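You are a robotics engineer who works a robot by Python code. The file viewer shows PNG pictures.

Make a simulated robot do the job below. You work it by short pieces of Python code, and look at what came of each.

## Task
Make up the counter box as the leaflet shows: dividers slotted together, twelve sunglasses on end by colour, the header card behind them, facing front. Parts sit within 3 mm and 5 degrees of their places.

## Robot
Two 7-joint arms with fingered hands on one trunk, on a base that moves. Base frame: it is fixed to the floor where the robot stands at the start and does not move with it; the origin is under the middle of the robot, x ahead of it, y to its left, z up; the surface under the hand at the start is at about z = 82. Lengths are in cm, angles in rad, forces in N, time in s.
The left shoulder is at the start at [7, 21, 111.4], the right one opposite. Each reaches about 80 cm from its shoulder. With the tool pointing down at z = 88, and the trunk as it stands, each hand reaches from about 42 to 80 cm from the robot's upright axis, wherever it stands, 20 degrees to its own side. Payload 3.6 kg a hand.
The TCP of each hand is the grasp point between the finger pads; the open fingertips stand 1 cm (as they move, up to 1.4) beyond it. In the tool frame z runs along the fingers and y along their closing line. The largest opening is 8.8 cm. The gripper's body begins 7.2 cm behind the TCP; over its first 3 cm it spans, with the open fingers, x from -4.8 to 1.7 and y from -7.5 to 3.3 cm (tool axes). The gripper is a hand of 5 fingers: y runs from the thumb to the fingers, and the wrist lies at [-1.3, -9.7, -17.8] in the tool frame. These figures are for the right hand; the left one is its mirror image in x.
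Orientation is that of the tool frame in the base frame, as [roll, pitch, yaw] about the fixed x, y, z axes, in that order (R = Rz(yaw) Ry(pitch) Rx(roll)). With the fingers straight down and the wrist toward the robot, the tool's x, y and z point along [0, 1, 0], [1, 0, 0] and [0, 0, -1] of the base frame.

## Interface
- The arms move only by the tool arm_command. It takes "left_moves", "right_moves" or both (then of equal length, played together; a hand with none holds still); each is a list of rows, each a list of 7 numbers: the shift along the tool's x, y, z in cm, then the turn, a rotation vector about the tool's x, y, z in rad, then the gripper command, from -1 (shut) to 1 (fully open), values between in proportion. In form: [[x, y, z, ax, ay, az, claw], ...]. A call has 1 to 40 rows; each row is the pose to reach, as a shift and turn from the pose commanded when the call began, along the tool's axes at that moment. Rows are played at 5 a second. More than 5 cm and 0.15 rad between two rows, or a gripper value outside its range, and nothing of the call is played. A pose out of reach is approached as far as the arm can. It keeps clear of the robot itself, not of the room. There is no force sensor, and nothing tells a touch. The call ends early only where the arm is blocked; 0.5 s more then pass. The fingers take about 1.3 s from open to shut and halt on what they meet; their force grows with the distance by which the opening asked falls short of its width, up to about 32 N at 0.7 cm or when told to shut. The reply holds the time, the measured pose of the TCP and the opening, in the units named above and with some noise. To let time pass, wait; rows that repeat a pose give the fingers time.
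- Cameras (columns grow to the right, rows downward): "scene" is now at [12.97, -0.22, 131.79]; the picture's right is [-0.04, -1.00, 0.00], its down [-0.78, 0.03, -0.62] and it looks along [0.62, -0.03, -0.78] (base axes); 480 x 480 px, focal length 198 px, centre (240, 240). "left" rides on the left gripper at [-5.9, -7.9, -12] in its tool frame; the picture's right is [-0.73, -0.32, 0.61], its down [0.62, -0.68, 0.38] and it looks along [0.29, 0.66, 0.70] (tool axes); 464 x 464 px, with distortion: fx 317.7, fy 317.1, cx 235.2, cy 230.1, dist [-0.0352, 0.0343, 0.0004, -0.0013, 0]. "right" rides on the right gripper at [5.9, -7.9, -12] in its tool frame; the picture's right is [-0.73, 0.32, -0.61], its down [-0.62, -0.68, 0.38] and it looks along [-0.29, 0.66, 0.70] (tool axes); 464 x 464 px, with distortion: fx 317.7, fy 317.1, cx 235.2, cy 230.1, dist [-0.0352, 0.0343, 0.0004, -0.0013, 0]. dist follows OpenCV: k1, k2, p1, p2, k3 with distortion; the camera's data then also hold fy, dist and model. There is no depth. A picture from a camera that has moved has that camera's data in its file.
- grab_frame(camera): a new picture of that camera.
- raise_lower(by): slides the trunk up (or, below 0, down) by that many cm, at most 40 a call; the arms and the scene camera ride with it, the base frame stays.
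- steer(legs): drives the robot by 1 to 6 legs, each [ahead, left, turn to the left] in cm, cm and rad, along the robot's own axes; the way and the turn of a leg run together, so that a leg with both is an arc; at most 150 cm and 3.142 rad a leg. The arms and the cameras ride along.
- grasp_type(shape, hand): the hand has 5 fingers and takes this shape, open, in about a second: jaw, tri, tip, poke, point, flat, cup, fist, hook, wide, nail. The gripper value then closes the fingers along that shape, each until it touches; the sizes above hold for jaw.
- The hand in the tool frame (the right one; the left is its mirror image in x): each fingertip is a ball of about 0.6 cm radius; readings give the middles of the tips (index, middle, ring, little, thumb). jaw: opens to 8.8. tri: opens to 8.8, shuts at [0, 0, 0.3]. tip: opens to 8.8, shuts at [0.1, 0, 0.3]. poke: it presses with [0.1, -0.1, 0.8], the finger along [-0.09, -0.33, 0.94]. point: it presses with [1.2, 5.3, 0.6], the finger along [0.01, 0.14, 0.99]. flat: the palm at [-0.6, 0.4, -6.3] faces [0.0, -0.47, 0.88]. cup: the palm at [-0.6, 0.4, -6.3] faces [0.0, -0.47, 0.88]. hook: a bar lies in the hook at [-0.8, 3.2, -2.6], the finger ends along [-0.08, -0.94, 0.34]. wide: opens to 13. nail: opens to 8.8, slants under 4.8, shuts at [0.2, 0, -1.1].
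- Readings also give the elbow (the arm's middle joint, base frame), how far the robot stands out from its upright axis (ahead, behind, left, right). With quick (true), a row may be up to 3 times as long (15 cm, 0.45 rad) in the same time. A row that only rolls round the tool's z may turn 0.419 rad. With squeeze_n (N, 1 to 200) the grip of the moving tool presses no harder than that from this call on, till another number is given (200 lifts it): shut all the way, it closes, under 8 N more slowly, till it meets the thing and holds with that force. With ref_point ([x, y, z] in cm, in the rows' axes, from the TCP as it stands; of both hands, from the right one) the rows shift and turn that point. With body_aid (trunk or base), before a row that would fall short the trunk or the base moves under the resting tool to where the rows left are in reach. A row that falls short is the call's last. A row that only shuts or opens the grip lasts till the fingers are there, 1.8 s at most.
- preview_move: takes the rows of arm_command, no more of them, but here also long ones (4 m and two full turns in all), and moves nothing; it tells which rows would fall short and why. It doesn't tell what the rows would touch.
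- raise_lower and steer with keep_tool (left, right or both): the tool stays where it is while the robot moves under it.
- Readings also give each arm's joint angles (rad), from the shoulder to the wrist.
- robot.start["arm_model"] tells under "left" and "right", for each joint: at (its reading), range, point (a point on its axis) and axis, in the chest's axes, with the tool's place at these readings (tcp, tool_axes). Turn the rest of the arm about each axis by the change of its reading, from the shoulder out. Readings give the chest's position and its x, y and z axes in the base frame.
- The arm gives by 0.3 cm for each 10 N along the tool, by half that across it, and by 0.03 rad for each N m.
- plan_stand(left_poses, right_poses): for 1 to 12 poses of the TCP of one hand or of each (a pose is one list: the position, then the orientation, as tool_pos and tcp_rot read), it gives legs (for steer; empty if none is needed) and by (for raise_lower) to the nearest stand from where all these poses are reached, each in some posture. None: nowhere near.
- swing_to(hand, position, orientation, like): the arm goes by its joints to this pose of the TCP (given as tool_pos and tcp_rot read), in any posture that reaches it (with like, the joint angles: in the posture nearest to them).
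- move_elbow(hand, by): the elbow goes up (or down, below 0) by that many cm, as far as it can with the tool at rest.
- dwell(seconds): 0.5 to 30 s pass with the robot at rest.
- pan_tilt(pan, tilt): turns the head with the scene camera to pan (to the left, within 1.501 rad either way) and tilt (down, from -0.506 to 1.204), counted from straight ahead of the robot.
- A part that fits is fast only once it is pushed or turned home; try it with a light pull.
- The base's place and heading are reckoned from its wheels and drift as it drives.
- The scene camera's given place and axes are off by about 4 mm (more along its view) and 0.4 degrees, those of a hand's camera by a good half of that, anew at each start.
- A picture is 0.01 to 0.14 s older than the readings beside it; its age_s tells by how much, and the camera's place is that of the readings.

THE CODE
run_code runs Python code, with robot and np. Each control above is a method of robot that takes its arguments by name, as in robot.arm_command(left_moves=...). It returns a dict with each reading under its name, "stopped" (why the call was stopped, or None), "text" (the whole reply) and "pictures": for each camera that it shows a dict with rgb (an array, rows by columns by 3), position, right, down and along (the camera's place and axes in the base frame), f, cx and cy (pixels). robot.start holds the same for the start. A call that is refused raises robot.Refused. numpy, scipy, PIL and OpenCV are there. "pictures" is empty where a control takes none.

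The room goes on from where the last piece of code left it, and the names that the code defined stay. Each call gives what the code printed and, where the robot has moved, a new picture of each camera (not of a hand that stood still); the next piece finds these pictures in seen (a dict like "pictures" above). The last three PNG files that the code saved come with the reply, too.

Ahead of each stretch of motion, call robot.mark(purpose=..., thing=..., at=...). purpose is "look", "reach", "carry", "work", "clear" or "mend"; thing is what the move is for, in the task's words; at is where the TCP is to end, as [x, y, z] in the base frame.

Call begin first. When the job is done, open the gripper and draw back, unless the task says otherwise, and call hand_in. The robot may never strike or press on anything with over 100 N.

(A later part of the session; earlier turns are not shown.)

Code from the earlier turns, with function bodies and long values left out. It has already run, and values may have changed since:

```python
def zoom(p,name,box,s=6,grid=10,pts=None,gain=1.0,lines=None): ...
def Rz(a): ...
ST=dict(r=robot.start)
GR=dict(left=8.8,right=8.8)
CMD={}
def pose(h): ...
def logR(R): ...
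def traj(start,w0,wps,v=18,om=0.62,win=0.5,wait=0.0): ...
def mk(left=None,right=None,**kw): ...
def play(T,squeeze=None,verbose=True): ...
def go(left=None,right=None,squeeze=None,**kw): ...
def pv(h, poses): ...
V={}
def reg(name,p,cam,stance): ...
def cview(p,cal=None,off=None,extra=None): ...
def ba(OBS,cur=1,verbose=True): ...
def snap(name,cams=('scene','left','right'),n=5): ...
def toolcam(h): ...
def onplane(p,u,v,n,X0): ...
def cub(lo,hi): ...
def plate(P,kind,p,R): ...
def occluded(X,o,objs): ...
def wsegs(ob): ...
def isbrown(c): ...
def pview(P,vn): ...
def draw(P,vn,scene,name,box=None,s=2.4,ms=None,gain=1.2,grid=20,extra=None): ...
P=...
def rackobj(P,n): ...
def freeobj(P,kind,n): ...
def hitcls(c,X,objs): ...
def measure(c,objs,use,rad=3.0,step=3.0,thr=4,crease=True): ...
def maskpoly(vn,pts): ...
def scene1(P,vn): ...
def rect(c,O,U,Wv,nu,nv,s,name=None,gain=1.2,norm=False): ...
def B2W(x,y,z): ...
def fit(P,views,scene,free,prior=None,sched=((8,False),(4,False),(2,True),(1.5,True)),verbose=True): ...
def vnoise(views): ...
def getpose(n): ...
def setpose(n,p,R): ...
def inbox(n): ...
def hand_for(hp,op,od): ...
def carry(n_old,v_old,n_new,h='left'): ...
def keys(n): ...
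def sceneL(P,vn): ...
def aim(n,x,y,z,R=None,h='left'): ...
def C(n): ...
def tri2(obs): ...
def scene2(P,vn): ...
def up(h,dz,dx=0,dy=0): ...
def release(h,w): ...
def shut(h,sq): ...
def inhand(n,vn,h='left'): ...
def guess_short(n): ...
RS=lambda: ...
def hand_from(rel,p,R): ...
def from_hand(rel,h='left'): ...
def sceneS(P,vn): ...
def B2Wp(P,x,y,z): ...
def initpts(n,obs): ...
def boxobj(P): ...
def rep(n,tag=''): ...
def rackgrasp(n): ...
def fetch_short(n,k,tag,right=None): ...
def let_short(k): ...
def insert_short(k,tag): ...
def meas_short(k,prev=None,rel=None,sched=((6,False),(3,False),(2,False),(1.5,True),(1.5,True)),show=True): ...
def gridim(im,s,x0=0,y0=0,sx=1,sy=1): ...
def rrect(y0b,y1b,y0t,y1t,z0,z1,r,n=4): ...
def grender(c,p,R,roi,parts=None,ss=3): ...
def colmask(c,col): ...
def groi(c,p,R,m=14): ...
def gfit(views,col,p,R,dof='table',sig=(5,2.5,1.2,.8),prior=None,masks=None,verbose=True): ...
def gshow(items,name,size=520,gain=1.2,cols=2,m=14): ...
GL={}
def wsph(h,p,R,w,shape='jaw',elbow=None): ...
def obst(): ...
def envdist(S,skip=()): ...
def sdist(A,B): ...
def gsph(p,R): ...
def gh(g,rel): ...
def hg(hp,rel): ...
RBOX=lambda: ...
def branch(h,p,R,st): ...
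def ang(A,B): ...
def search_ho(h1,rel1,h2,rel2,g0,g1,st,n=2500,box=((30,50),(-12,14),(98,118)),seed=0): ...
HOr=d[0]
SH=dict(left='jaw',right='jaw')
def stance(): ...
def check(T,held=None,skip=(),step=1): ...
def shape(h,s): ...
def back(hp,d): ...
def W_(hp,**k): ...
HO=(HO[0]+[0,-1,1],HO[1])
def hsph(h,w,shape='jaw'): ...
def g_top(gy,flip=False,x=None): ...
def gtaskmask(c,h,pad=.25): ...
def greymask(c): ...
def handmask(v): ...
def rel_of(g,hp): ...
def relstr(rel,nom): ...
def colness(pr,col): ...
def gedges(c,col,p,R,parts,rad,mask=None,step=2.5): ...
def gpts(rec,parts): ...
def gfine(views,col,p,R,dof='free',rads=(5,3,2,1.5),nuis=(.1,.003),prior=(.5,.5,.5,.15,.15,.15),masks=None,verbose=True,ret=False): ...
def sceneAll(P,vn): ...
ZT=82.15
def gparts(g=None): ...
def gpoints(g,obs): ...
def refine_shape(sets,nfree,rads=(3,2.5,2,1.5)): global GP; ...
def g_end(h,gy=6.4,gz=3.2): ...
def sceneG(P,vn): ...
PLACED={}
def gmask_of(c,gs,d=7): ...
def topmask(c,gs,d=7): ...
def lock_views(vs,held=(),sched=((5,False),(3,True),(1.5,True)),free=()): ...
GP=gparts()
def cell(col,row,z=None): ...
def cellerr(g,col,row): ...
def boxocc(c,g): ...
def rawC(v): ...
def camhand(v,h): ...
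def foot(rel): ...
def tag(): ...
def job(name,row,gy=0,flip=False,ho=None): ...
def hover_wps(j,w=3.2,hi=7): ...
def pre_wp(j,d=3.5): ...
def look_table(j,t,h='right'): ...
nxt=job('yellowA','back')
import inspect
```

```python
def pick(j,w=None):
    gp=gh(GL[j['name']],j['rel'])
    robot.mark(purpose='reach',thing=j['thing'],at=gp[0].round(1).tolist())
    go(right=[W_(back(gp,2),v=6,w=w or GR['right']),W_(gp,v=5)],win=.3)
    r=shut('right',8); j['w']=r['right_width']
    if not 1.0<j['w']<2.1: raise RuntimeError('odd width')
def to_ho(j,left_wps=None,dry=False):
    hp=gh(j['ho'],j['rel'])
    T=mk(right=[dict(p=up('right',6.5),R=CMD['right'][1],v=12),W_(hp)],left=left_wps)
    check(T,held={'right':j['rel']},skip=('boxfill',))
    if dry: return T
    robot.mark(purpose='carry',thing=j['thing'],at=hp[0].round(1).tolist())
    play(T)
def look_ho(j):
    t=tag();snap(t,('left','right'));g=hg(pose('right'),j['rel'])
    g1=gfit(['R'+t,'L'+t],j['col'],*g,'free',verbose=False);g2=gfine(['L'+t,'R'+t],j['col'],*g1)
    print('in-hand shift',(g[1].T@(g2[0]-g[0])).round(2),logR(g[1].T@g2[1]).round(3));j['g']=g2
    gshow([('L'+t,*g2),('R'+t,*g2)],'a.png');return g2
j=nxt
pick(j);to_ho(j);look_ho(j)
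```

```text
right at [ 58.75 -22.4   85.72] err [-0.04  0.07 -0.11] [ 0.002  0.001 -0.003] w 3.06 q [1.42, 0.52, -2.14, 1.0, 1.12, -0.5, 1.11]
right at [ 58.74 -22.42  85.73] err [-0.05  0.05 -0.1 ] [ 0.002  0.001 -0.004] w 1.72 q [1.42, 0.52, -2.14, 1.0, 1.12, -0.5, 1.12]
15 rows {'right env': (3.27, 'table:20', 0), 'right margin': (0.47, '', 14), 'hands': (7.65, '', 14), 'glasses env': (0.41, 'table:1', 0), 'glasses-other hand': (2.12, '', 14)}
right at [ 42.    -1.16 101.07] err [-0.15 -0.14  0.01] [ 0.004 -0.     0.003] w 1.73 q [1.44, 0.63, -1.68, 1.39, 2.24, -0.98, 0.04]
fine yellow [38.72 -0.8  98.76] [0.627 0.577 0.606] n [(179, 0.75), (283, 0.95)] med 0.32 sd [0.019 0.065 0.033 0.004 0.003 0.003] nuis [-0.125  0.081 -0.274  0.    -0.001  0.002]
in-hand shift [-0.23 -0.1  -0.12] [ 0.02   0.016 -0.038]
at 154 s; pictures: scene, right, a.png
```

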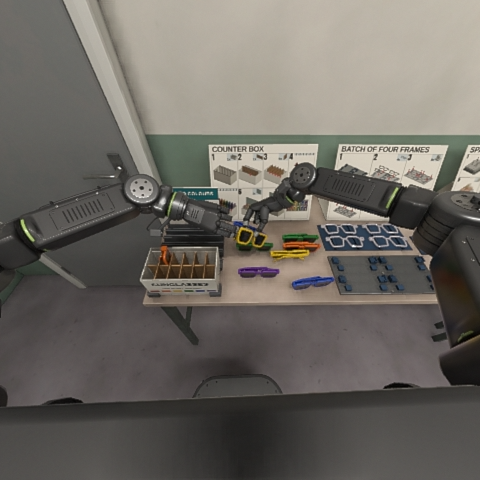

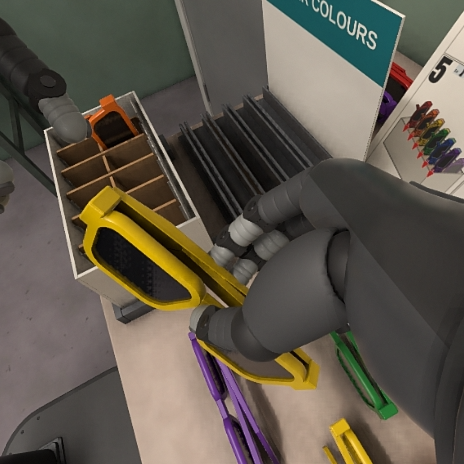

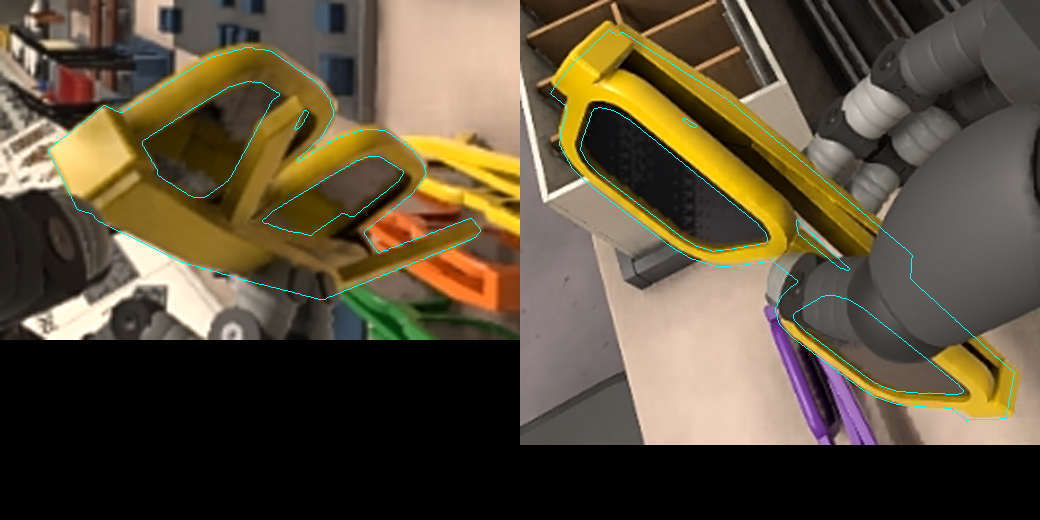

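```python
def take(j):
    g=j['g'];gl=gh(g,g_end('left'))
    robot.mark(purpose='reach',thing=j['thing'],at=gl[0].round(1).tolist())
    go(left=[W_(back(gl,1.6),v=6),W_(gl,v=4)],win=.3)
    r=shut('left',8)
    if not .9<r['left_width']<1.8: raise RuntimeError('odd width')
    release('right',3.2)
    j['relL']=np.array([.9,6.4,3.4]),g_end('left')[1]
def over_T(j,nx=None,right=None):
    rel=j['relL'];a=gh(cell(j['col'],j['row'],97.4),rel);b=gh(cell(j['col'],j['row'],93.3),rel)
    rw=[W_(back(CMD['right'],3),v=10)]+(hover_wps(nx,w=nx.get('open',3.2)) if nx else (right or []))
    TL=traj(CMD['left'],GR['left'],[W_(a),W_(b,v=9)],wait=.4);TR=traj(CMD['right'],GR['right'],rw)
    n=max(len(TL),len(TR));T={'left':TL+[TL[-1]]*(n-len(TL)),'right':TR+[TR[-1]]*(n-len(TR))}
    return T,b
nx=job('greenB','back',gy=-4.7);nx['open']=2.8
take(j)
T,b=over_T(j,nx);check(T,held={'left':j['relL']},skip=('boxfill',))
for p,R,w in T['left'][::2]:
    g=hg((p,R),j['relL']);print((g[0]+g[1]@[1.2,-6.94,2.2]).round(1),end=' ')
```

```text
left at [ 39.29   2.91 105.08] err [0.08 0.13 0.09] [ 0.001 -0.    -0.002] w 2.79 q [1.2, 0.71, -1.38, 1.71, 2.36, -0.81, -2.03]
left at [ 39.3    2.91 105.07] err [0.09 0.13 0.08] [ 0.    -0.004  0.001] w 1.2 q [1.2, 0.72, -1.38, 1.71, 2.36, -0.8, -2.03]
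right at [ 42.12  -1.18 101.01] err [-0.03 -0.16 -0.05] [-0.001 -0.003  0.003] w 3.13 q [1.44, 0.63, -1.68, 1.39, 2.24, -0.98, 0.04]
16 rows {'left env': (11.55, 'box:32', 0), 'left margin': (0.4, '', 10), 'right env': (6.26, 'table:20', 14), 'right margin': (0.44, '', 1), 'hands': (4.1, '', 0), 'glasses env': (0.14, 'box:0', 15), 'glasses-other hand': (0.12, '', 0)}
[43.1 -5.3 95. ] [43.1 -4.7 95. ] [43.1 -0.4 94.9] [42.7  5.8 95. ] [41.9 12.1 95.6] [40.7 18.3 96.5] [39.9 21.8 95.9] [39.8 22.1 93.7]
at 159 s; pictures: scene, right, left
```

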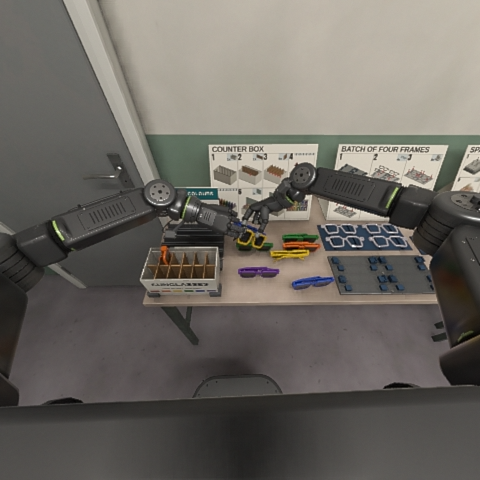

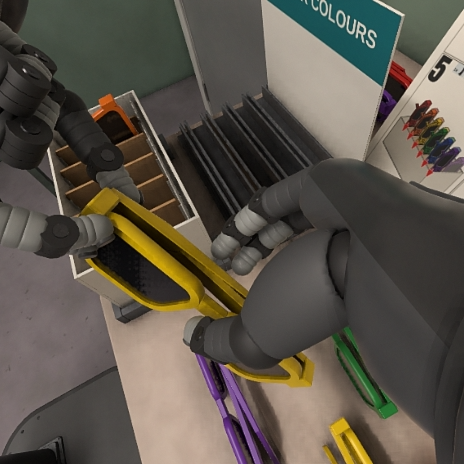

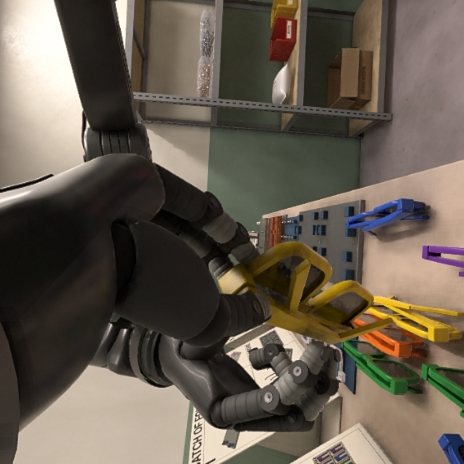

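```python
def look_cell(j,t,show=True):
    g0=hg(CMD['left'],j['relL'])
    lock_views(['L'+t],[g0])
    g1=gfit(['L'+t],j['col'],*g0,'free',sig=(3,1.5),prior=[.1,.1,.1,.05,.05,.05],verbose=False,masks=[topmask(C('L'+t),[v for k,v in PLACED.items() if k[0]==j['col']])] if any(k[0]==j['col'] for k in PLACED) else None)
    g=gfine(['L'+t],j['col'],*g0,prior=(.1,.1,.1,.05,.05,.05),rads=(6,4,3,2,1.5))
    print('gfit ',cellerr(g1,j['col'],j['row']));print('gfine',cellerr(g,j['col'],j['row']))
    j['g']=g;j['relL2']=rel_of(g,CMD['left']);print(relstr(j['relL2'],g_end('left')) if 0 else j['relL2'][0].round(2),logR(j['relL2'][1]@g_end('left')[1].T).round(3))
    return ('L'+t,*g)
robot.mark(purpose='carry',thing=j['thing'],at=b[0].round(1).tolist())
play(T)
t=tag();snap(t,('left','right'))
gshow([look_cell(j,t),look_table(nx,t)],'a.png',m=40)
```

```text
left at [ 41.    21.66 106.71] err [-0.03 -0.1   0.07] [ 0.002 -0.001 -0.003] w 1.21 q [1.6, 0.95, -1.67, 1.67, 2.12, -1.11, -1.03]
right at [ 52.13 -26.49  89.39] err [-0.01 -0.01  0.06] [ 0.     0.001 -0.   ] w 2.96 q [1.44, 0.87, -2.01, 1.42, 0.89, -0.57, 1.09]
L39 [0.025 0.035 0.002 0.001 0.001 0.001]; 
fine yellow [ 37.87  20.9  100.38] [1.242 1.173 1.177] n [(204, 0.7)] med 0.31 sd [0.018 0.026 0.053 0.003 0.003 0.01 ] nuis []
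gfit  foot [ 0.18 -0.13 11.13] mid [ 0.24 -0.13 11.12] turn [ 0.   0.5 -2.3] deg
gfine foot [ 0.25 -0.04 11.02] mid [ 0.29 -0.09 11.02] turn [ 0.5  0.3 -1.4] deg
[1.07 6.27 3.08] [-0.005  0.024 -0.008]
fine green [ 51.47 -21.77  82.27] [ 0.001 -0.004 -0.016] n [(265, 0.7)] med 0.38 sd [0.034 0.022 0.059 0.004 0.004 0.003] nuis []
greenB moved by [0.01 0.   0.  ] -0.002
at 163 s; pictures: scene, right, left, a.png
```

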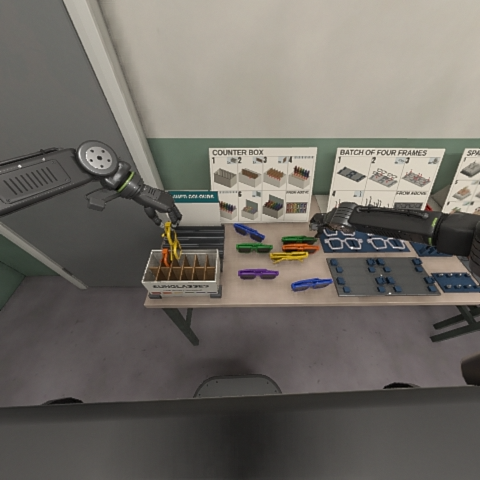

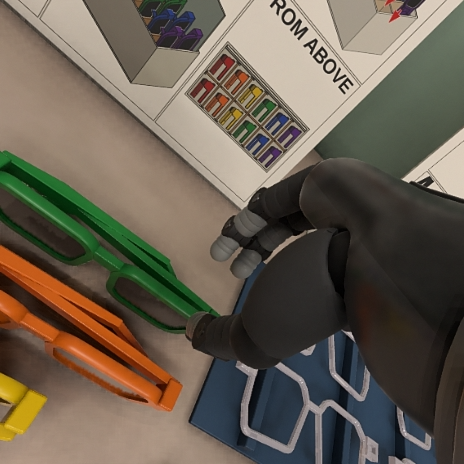

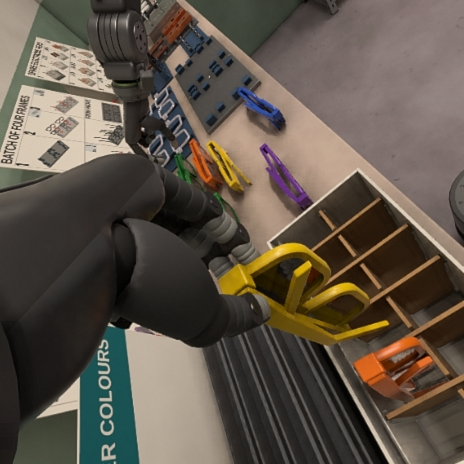

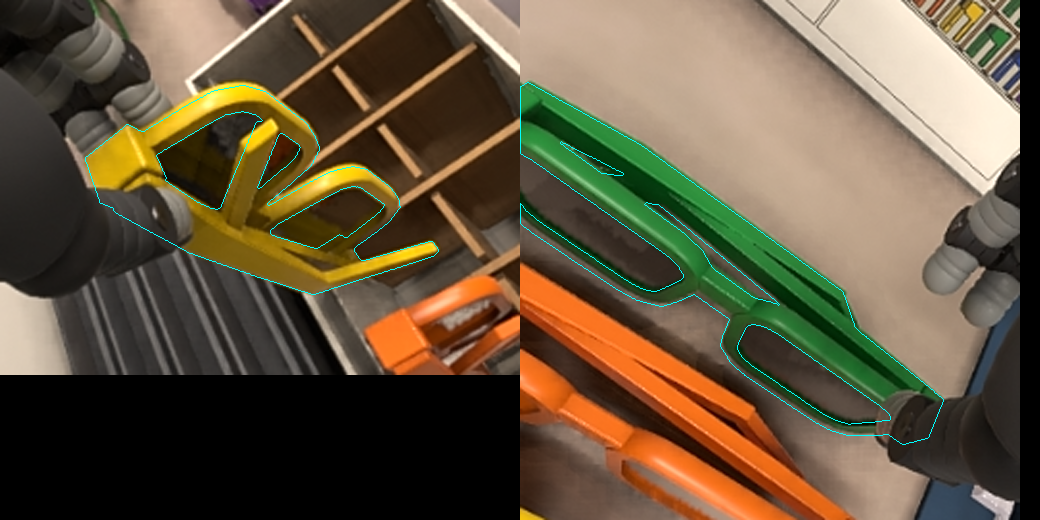

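```python
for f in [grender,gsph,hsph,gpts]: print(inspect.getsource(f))
print(GP)
```

```text
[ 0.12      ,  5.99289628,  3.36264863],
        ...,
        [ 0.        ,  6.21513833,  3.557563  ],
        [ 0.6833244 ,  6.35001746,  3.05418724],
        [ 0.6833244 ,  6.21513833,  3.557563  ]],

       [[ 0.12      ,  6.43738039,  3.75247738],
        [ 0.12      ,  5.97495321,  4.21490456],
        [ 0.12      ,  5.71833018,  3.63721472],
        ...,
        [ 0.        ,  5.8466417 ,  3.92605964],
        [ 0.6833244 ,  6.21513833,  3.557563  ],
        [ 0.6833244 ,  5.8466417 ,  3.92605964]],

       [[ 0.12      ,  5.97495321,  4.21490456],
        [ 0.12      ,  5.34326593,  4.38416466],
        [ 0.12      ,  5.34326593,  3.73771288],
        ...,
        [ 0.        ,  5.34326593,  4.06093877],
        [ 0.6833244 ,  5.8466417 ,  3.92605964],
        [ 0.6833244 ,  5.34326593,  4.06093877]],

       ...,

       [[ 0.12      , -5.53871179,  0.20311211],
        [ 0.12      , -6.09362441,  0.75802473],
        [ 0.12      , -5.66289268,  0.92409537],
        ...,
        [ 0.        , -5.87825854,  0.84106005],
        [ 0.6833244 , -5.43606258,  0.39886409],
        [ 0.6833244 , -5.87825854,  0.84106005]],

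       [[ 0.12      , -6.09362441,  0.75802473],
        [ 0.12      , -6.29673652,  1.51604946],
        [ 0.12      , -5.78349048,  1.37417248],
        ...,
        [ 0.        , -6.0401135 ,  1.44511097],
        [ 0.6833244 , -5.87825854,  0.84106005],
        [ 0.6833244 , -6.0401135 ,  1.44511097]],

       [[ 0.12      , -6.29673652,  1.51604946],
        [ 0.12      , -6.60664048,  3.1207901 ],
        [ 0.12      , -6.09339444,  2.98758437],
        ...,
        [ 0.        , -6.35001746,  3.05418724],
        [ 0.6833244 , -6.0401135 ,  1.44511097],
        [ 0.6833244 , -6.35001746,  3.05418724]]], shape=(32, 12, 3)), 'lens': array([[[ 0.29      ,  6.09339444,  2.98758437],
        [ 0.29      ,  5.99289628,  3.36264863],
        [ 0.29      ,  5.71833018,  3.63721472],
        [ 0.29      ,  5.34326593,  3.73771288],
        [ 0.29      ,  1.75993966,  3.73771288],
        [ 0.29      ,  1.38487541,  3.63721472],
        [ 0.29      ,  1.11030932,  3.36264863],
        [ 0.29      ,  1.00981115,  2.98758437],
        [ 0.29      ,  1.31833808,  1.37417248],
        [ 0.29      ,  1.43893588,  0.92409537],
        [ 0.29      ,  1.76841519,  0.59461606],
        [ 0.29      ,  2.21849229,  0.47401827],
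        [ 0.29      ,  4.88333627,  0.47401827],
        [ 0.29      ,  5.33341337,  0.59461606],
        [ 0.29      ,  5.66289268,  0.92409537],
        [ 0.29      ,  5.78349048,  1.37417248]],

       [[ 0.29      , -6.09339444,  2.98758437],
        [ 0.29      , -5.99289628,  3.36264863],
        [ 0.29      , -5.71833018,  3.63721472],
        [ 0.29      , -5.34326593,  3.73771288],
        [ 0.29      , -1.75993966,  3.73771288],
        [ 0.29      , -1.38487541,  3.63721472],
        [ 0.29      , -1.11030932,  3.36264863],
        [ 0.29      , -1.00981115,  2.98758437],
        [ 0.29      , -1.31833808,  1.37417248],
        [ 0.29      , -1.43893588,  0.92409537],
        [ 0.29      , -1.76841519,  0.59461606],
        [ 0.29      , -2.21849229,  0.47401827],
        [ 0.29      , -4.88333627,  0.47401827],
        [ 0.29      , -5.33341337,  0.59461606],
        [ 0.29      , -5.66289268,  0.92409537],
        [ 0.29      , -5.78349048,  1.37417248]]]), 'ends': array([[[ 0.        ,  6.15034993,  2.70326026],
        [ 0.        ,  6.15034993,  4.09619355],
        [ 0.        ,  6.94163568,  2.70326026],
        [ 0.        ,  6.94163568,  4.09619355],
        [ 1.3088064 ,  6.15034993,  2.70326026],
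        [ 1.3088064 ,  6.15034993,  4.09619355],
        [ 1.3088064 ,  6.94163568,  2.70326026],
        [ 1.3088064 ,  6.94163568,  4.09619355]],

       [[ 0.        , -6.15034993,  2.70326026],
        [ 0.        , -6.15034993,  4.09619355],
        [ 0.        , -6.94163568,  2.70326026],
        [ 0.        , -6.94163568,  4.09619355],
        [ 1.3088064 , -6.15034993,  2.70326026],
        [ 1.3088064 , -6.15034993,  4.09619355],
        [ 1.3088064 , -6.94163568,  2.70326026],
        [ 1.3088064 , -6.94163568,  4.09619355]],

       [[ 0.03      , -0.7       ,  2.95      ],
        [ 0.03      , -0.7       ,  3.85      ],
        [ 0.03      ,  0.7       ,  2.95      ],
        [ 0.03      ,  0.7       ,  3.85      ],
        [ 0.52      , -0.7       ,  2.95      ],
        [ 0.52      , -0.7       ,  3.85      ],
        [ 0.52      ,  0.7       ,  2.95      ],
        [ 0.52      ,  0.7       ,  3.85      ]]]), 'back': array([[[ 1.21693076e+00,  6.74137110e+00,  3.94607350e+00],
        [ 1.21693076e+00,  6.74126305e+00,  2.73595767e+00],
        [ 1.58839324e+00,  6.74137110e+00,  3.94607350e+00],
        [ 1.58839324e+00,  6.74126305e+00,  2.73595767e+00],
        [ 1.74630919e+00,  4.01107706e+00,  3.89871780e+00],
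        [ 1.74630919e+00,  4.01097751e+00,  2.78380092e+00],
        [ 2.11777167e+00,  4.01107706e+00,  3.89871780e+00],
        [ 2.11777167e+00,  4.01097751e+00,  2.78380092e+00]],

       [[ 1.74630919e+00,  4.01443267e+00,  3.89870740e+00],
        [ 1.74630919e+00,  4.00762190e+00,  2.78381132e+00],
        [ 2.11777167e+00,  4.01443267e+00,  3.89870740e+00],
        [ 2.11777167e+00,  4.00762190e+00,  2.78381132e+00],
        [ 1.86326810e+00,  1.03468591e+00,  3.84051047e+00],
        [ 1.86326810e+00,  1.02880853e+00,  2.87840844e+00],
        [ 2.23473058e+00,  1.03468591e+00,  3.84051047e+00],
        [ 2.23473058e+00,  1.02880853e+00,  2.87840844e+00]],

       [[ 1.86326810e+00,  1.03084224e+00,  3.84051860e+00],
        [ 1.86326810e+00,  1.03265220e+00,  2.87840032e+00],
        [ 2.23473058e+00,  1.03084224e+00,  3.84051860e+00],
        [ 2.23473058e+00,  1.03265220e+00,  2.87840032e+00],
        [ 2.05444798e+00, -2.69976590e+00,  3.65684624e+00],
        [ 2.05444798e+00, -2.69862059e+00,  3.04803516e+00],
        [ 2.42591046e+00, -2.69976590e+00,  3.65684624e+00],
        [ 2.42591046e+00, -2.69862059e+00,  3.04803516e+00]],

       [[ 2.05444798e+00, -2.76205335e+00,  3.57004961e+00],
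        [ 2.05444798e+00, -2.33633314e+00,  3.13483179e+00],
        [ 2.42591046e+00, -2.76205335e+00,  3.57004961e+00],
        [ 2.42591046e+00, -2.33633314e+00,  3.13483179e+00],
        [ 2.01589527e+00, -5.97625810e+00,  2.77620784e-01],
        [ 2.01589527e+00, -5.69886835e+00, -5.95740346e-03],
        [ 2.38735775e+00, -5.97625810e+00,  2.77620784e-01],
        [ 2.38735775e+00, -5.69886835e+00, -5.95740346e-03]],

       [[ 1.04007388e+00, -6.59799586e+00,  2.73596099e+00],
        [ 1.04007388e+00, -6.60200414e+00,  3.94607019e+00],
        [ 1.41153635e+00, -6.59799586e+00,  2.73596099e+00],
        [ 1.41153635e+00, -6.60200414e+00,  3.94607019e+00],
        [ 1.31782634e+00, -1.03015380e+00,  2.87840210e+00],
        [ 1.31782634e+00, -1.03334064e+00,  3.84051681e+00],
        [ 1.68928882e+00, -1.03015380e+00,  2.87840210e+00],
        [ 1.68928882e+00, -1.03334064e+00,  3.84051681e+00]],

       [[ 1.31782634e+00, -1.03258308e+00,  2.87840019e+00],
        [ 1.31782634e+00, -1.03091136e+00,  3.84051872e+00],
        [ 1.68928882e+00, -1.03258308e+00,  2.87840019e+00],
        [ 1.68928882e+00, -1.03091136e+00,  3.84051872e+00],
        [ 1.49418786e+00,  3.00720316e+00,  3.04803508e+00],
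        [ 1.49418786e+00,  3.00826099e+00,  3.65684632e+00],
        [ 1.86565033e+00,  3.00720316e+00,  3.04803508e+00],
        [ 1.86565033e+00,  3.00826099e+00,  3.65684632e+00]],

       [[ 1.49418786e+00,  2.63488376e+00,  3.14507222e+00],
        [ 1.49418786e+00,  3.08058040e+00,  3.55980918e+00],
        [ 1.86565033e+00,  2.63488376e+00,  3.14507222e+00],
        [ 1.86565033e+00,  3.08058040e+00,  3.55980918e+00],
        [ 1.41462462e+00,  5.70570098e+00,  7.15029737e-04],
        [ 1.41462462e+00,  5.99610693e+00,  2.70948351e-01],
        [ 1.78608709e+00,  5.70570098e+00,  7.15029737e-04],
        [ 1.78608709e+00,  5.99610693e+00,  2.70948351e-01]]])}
at 163 s; pictures: none, as the robot has not moved
```

```python
print([ (k,type(v).__name__,np.shape(v)) for k,v in (GP.items() if isinstance(GP,dict) else enumerate(GP))][:10]) if isinstance(GP,dict) else print(type(GP),len(GP))
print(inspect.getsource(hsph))
print(ST['r']['right_fingertips'],ST['r']['right_width'])
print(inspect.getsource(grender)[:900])
```

```text
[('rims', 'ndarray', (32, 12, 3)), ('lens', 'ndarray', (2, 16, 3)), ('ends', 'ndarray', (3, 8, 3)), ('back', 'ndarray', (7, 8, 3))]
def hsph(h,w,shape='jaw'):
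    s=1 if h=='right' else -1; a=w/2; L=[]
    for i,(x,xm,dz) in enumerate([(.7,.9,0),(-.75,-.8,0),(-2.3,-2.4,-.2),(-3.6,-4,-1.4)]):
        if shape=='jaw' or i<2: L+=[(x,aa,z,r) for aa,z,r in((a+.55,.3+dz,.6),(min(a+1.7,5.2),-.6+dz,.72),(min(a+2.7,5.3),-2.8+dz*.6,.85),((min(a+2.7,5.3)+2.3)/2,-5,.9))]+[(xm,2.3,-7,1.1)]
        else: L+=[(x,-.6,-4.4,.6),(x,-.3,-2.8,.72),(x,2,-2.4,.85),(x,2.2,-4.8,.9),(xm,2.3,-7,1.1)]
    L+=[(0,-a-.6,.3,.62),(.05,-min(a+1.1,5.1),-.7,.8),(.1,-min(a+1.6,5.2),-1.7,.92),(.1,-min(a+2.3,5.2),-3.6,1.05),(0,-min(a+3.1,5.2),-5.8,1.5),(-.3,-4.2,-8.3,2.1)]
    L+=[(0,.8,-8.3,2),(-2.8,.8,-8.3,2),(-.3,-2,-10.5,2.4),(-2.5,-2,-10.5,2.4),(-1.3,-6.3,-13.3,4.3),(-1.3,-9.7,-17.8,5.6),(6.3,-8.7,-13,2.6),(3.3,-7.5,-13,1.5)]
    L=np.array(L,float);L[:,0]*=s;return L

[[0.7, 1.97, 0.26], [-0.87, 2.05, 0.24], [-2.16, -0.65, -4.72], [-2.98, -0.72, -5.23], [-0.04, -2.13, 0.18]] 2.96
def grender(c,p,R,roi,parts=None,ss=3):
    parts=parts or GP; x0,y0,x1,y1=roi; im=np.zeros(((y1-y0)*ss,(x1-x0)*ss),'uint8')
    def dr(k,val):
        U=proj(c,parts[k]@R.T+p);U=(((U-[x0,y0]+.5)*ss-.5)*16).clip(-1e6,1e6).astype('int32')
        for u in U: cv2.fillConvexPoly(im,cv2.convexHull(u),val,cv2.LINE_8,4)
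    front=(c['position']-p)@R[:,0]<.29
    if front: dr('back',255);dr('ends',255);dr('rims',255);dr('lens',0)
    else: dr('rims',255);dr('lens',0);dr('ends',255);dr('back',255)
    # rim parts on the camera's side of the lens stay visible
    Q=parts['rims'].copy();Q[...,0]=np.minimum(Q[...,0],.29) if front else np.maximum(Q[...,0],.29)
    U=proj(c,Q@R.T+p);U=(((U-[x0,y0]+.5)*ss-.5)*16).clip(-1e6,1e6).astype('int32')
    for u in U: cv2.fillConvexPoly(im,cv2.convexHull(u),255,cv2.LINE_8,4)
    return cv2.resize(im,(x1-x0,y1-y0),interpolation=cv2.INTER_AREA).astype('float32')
at 163 s; pictures: none, as the robot has not moved
```

```python
from scipy.spatial import cKDTree
rg=np.random.default_rng(0);pts_=[]
for k,A in GP.items():
    for part in A:
        n={'rims':60,'lens':500,'ends':200,'back':500}[k]
        w_=rg.dirichlet(np.ones(len(part))*.25,n);pts_.append(w_@part)
GCL=np.concatenate(pts_);GT=cKDTree(GCL)
def gdist(S,g):
    d=GT.query((S[:,:3]-g[0])@g[1])[0]-S[:,3];return round(float(d.min()),2),int(d.argmin())
def grasp_clear(name,rel,w,h='right',others=None):
    gp=gh(GL[name],rel);out={}
    for n in (others or GL):
        if np.linalg.norm(GL[n][0]-gp[0])>22: continue
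        out[n]=min(gdist(wsph(h,*back(gp,d),w,'tri'),GL[n]) for d in(0,.3,.6,1,1.5,2))
    return {k:v for k,v in out.items() if v[0]<1.5}
for n in('orangeA','yellowA'): GL.pop(n,None)
for gy in(-4,-4.7,-5.3):
  for x in(.75,.9,1.05):
    print(gy,x,grasp_clear('greenB',g_top(gy,x=x),2.96))
```

```text
-4 0.75 {'orangeB': (0.48, 21), 'greenB': (-0.14, 0)}
-4 0.9 {'orangeB': (0.61, 21), 'greenB': (-0.02, 0)}
-4 1.05 {'orangeB': (0.74, 21), 'greenB': (0.12, 0)}
-4.7 0.75 {'orangeB': (0.42, 21), 'greenB': (0.31, 0)}
-4.7 0.9 {'orangeB': (0.56, 21), 'greenB': (0.4, 0)}
-4.7 1.05 {'orangeB': (0.69, 21), 'greenB': (0.5, 0)}
-5.3 0.75 {'orangeB': (0.38, 21), 'greenB': (0.69, 0)}
-5.3 0.9 {'orangeB': (0.52, 21), 'greenB': (0.67, 20)}
-5.3 1.05 {'orangeB': (0.66, 21), 'greenB': (0.52, 20)}
at 163 s; pictures: none, as the robot has not moved
```

```python
nx['rel']=g_top(-4.7,x=.95)
def cellp(j,z,dx=0,dy=0):
    c=cell(j['col'],j['row'],z);return c[0]+Rz(P['bw'])@[dx,dy,0],c[1]
def pad(TL,TR):
    n=max(len(TL),len(TR));return {'left':TL+[TL[-1]]*(n-len(TL)),'right':TR+[TR[-1]]*(n-len(TR))}
def lower(j,nx=None,dx=.1):
    rel=j['relL2'];H=lambda z,d=0:gh(cellp(j,z,d),rel)
    TL=traj(CMD['left'],GR['left'],[W_(H(92.8),v=3),W_(H(89.5),v=5),W_(H(83.4,dx),v=8),W_(H(P['zs'],dx),v=3)],win=.3)
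    robot.mark(purpose='carry',thing=j['thing'],at=TL[-1][0].round(1).tolist())
    if nx:
        gp=gh(GL[nx['name']],nx['rel']);TR=traj(CMD['right'],GR['right'],[W_(back(gp,2),v=4),W_(gp,v=3)],win=.3,wait=1.0);play(pad(TL,TR))
    else: play({'left':TL})
def look_in(j,t):
    g0=hg(CMD['left'],j['relL2']);lock_views(['L'+t],[g0]);c=C('L'+t)
    m=boxocc(c,g0)
    same=[v for k,v in PLACED.items() if k[0]==j['col']]
    g=gfine(['L'+t],j['col'],*g0,prior=(.15,.15,.15,.03,.03,.03),rads=(6,4,3,2,1.5),masks=[m])
    print('seated?',cellerr(g,j['col'],j['row']));j['g']=g;return ('L'+t,*g)
lower(j,nx)
t=tag();snap(t,('left','right'))
gshow([look_in(j,t),('R'+t,*GL['greenB'])],'a.png',m=40)
```

```text
left at [40.85 21.93 95.74] err [ 0.03 -0.    0.11] [ 0.003 -0.003 -0.002] w 1.13 q [1.38, 0.92, -1.71, 1.6, 2.06, -0.92, -1.16]
right at [ 52.35 -26.52  85.85] err [ 0.01 -0.04  0.02] [0.002 0.001 0.002] w 2.96 q [1.35, 0.81, -2.0, 1.32, 0.84, -0.5, 1.11]
L40 [-0.048  0.148  0.19   0.004 -0.001  0.   ]; 
fine yellow [37.74 20.75 89.42] [1.191 1.228 1.183] n [(102, 0.7)] med 0.38 sd [0.04  0.045 0.071 0.006 0.009 0.015] nuis []
seated? foot [ 0.06 -0.36  0.01] mid [ 0.1  -0.14  0.01] turn [-1.8  0.3  1.4] deg
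at 166 s; pictures: scene, right, left, a.png
```

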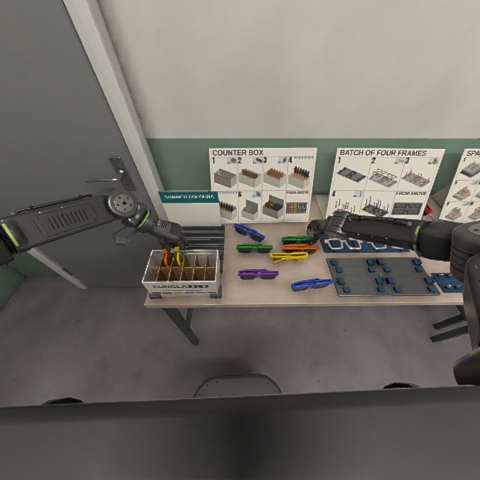

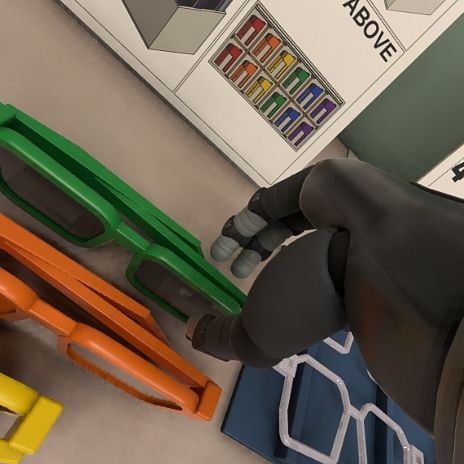

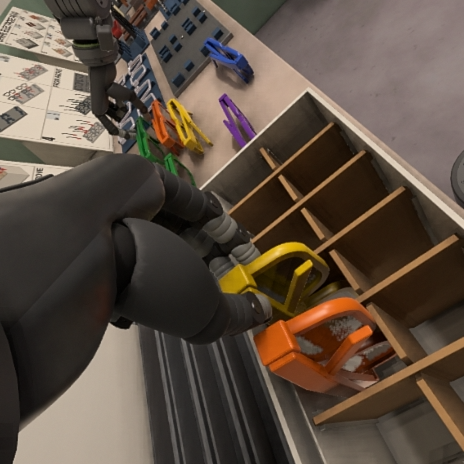

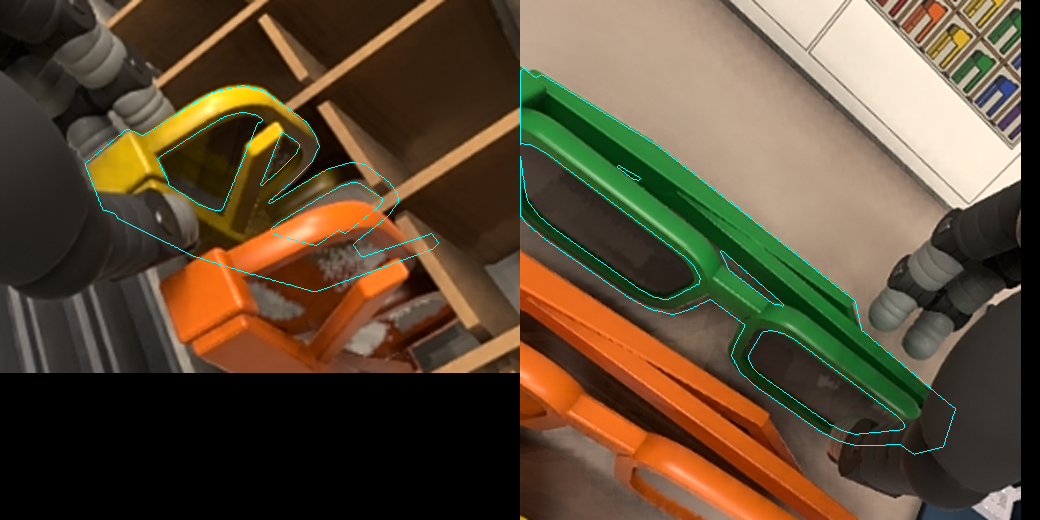

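```python
def swap_grip(j,nx):
    robot.mark(purpose='clear',thing=j['thing'],at=up('left',3.5).round(1).tolist())
    r=play({'left':[(*CMD['left'],2.2)],'right':[(*CMD['right'],0)]},squeeze=8)
    PLACED[j['col'],j['row']]=cell(j['col'],j['row']);GL.pop(j['name'],None);nx['w']=r['right_width']
    if not 1.0<nx['w']<2.1: raise RuntimeError('odd width')
def left_back(nx): return [dict(p=up('left',3.5),R=CMD['left'][1],v=8),W_(pre_wp(nx),w=3.0)]
swap_grip(j,nx)
T=to_ho(nx,left_back(nx),dry=True)
```

```text
left at [40.87 21.9  95.65] err [ 0.05 -0.03  0.02] [ 0.003 -0.003 -0.002] w 2.36 q [1.38, 0.92, -1.71, 1.59, 2.06, -0.92, -1.16]
right at [ 52.37 -26.54  85.82] err [ 0.03 -0.06 -0.01] [0.    0.001 0.002] w 1.82 q [1.35, 0.81, -2.0, 1.32, 0.84, -0.5, 1.11]
14 rows {'left env': (2.23, 'box:20', 0), 'left margin': (0.51, '', 3), 'right env': (3.3, 'table:20', 0), 'right margin': (0.42, '', 13), 'hands': (12.31, '', 13), 'glasses env': (0.44, 'table:1', 0), 'glasses-other hand': (2.12, '', 13)}
at 168 s; pictures: scene, right, left
```

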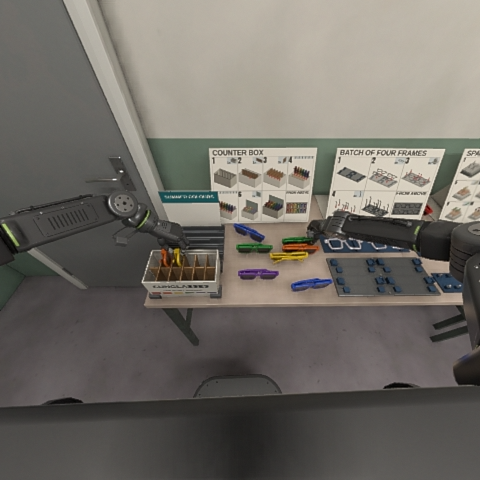

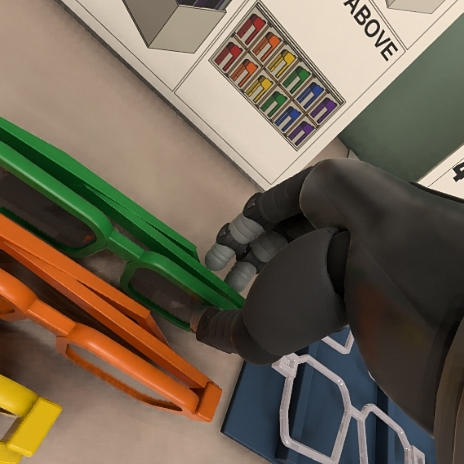

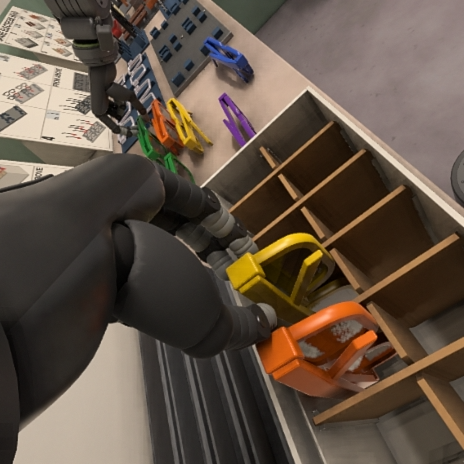

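```python
t=tag();snap(t,('left','right'))
g0=GL['greenB']
g=gfit(['R'+t],'green',*g0,'free',sig=(5,3,1.5),prior=[.3,.3,.1,.1,.1,.2]);g=gfine(['R'+t],'green',*g,prior=(.3,.3,.1,.1,.1,.2))
go_=gfine(['R'+t],'orange',*GL['orangeB'],'table')
lock_views(['L'+t],[cell('yellow','back')]);c=C('L'+t)
o=[]
for col in('orange','yellow'):
    g0=cell(col,'back');gg=gfine(['L'+t],col,*g0,prior=(.3,.3,.1,.05,.05,.1),rads=(8,6,4,3,2,1.5),masks=[boxocc(c,g0)]);print(col,cellerr(gg,col,'back'));o.append(('L'+t,*gg))
gshow([('R'+t,*g),('R'+t,*go_)]+o,'a.png',m=20)
```

```text
green [ 51.53 -21.42  81.47] [ 0.146 -0.036  0.119] res 0.26 sd [0.015 0.013 0.026 0.005 0.003 0.003]
fine green [ 51.32 -21.25  81.67] [ 0.166 -0.004  0.139] n [(213, 0.59)] med 0.28 sd [0.037 0.034 0.05  0.011 0.009 0.008] nuis []
fine orange [ 47.22 -21.06  82.18] [ 0.    -0.007 -0.027] n [(329, 0.77)] med 0.17 sd [0.011 0.016 0.031 0.004 0.003 0.002] nuis []
L41 [ 0.024  0.04   0.176  0.003  0.002 -0.   ]; 
fine orange [37.57 24.71 89.26] [1.156 1.176 1.219] n [(83, 0.55)] med 0.3 sd [0.063 0.027 0.061 0.004 0.011 0.01 ] nuis []
orange foot [0.22 0.09 0.01] mid [-0.16  0.21 -0.  ] turn [-1.1 -3.2  1.3] deg
fine yellow [37.44 20.64 89.29] [1.153 1.205 1.231] n [(106, 0.7)] med 0.41 sd [0.075 0.039 0.06  0.006 0.014 0.019] nuis []
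yellow foot [ 0.07 -0.33  0.  ] mid [-0.23 -0.2  -0.01] turn [-1.1 -2.4  2.7] deg
at 168 s; pictures: a.png
```

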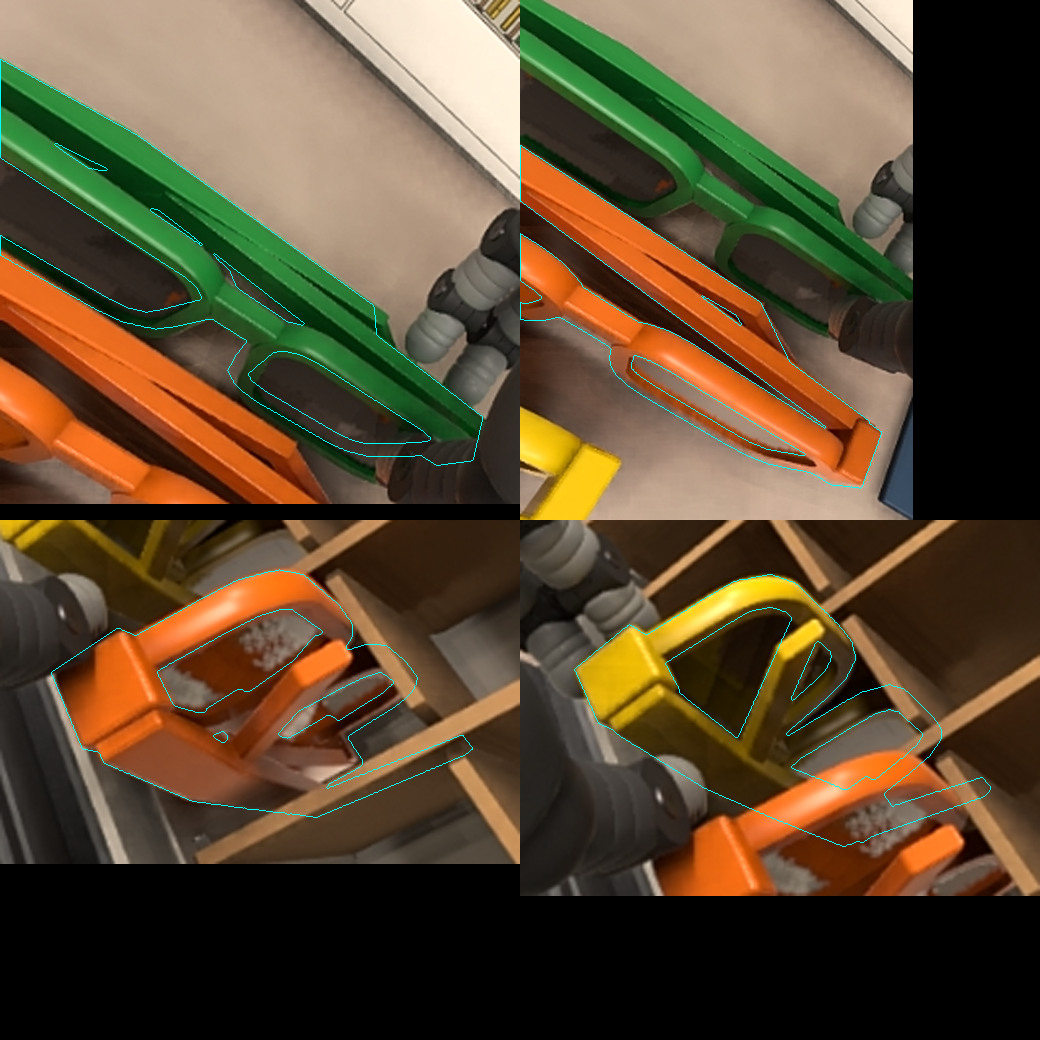

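```python
g=gfit(['R'+t],'green',*GL['greenB'],'table',sig=(5,3,1.5));g=gfine(['R'+t],'green',*g,'table')
g=(g[0]*[1,1,0]+[0,0,ZT],Rz(np.arctan2(g[1][1,0],g[1][0,0])))
nx['rel']=rel_of(g,CMD['right']);print(nx['rel'][0].round(2))
j=nx
T=to_ho(j,left_back(j),dry=True)
hp=gh(j['ho'],j['rel']);robot.mark(purpose='carry',thing=j['thing'],at=hp[0].round(1).tolist())
play(T);look_ho(j)
```

```text
green [ 51.   -21.62  82.15] [0.    0.    0.033] res 0.26 sd [0.004 0.01  0.001]
fine green [ 50.92 -21.59  82.24] [ 0.001 -0.001  0.029] n [(236, 0.61)] med 0.18 sd [0.028 0.017 0.042 0.004 0.004 0.003] nuis []
[ 1.28 -4.93  3.68]
14 rows {'left env': (2.23, 'box:20', 0), 'left margin': (0.51, '', 3), 'right env': (3.29, 'table:20', 0), 'right margin': (0.42, '', 13), 'hands': (12.18, '', 13), 'glasses env': (0.43, 'table:1', 0), 'glasses-other hand': (2.12, '', 13)}
left at [ 37.89   5.27 107.52] err [-0.05  0.    0.05] [ 0. -0.  0.] w 3.08 q [1.18, 0.82, -1.33, 1.83, 2.3, -0.8, -1.98]
right at [44.13 -4.16 97.68] err [ 0.04 -0.1  -0.01] [-0.001 -0.     0.   ] w 1.76 q [1.34, 0.6, -1.65, 1.21, 2.22, -1.03, -0.06]
fine green [38.53 -0.75 98.03] [0.441 0.567 0.666] n [(104, 0.5), (289, 0.89)] med 0.23 sd [0.023 0.075 0.046 0.005 0.004 0.003] nuis [-0.129 -0.005 -0.102 -0.001  0.002  0.   ]
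in-hand shift [-0.29 -0.42 -0.83] [-0.157  0.073 -0.033]
at 171 s; pictures: scene, right, left, a.png
```

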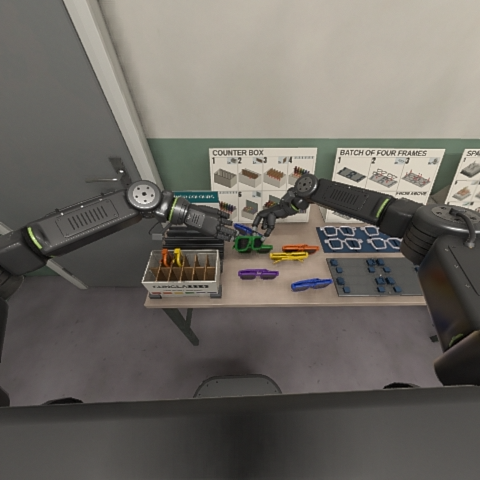

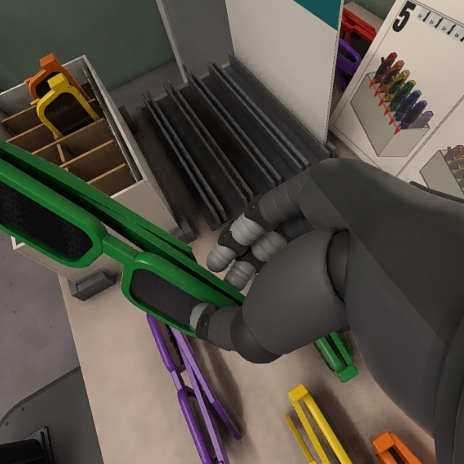

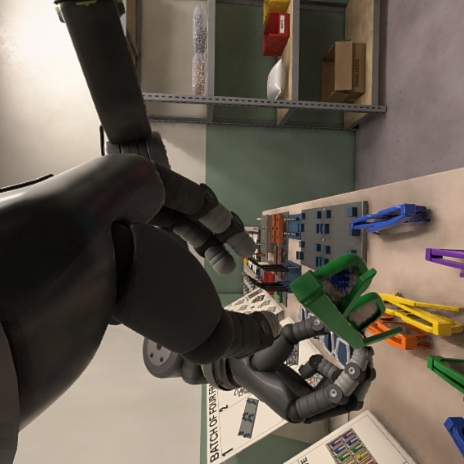

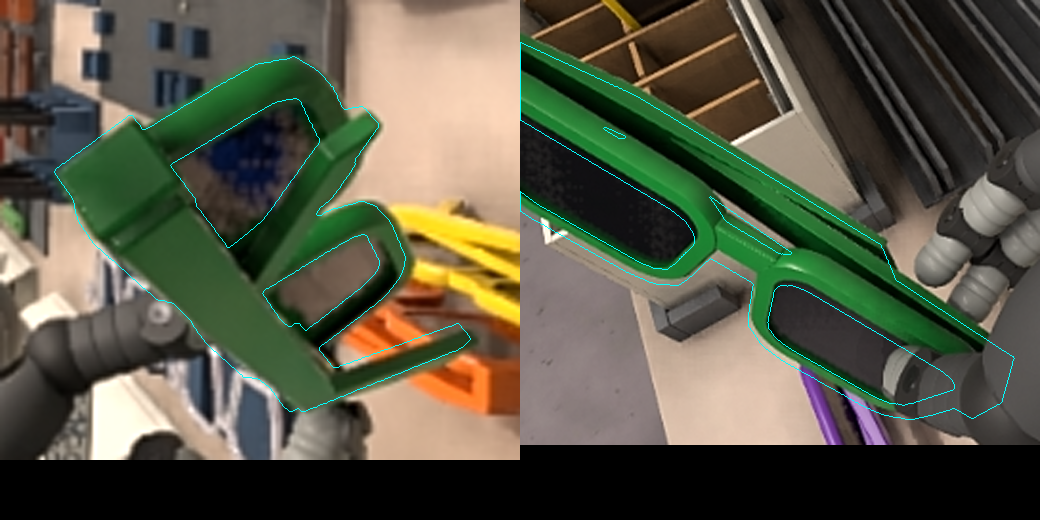

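```python
gl=gh(j['g'],g_end('left'))
robot.mark(purpose='reach',thing=j['thing'],at=gl[0].round(1).tolist())
go(left=[W_(back(gl,2.2),v=6)],win=.3)
j['rel']=rel_of(j['g'],pose('right'))
g=look_ho(j)
```

```text
left at [ 37.3    5.18 104.94] err [ 0.13 -0.06  0.04] [0.005 0.002 0.004] w 3.08 q [0.97, 0.85, -1.26, 1.86, 2.39, -0.67, -2.22]
fine green [38.58 -0.91 97.8 ] [0.465 0.52  0.725] n [(123, 0.49), (281, 0.87)] med 0.28 sd [0.025 0.071 0.027 0.004 0.004 0.003] nuis [ 0.001  0.06  -0.199 -0.001 -0.001 -0.   ]
in-hand shift [-0.   -0.26 -0.12] [-0.008 -0.033  0.068]
at 172 s; pictures: scene, left, a.png
```

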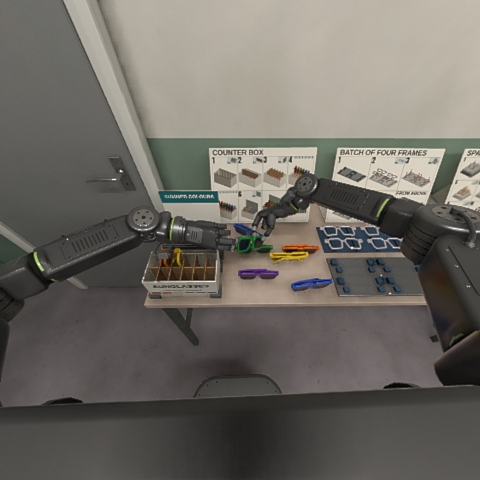

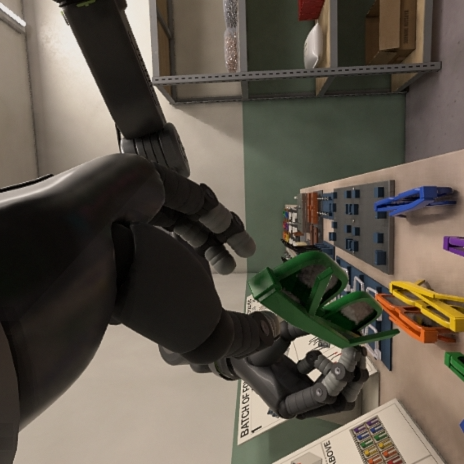

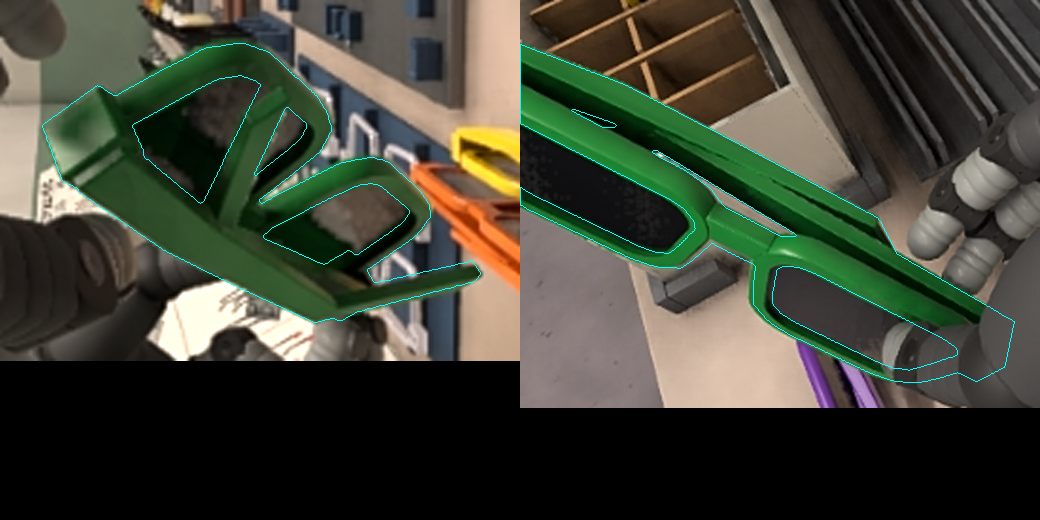

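```python
j['rel']=rel_of(j['g'],pose('right'))
g=look_ho(j)
gl=gh(g,g_end('left'))
print('clear',[gdist(wsph('left',*back(gl,d),3.08,'tri'),g) for d in(2,1,0)], (g[1].T@(CMD['left'][0]-gl[0])).round(2))
go(left=[W_(back(gl,1.4),v=6),W_(gl,v=5)],win=.3)
t=tag();snap(t,('left',),n=1)
r=shut('left',8)
zoom(C('L'+t),'b.png',(150,150,450,450),3,grid=0)
```

```text
fine green [38.58 -0.92 97.8 ] [0.465 0.52  0.725] n [(125, 0.49), (282, 0.87)] med 0.28 sd [0.024 0.071 0.027 0.004 0.004 0.003] nuis [ 0.007  0.056 -0.199 -0.001 -0.001  0.   ]
in-hand shift [ 0.   -0.01  0.  ] [0. 0. 0.]
clear [(1.16, 5), (0.71, 5), (0.61, 20)] [0.71 2.36 0.15]
left at [ 37.86   3.15 103.56] err [ 0.05 -0.05 -0.1 ] [-0.001  0.001  0.002] w 3.08 q [1.01, 0.8, -1.33, 1.87, 2.27, -0.56, -2.15]
left at [ 37.89   3.17 103.59] err [ 0.08 -0.03 -0.07] [-0.001  0.001  0.002] w 1.41 q [1.01, 0.8, -1.33, 1.87, 2.27, -0.56, -2.15]
at 175 s; pictures: scene, left, a.png, b.png
```

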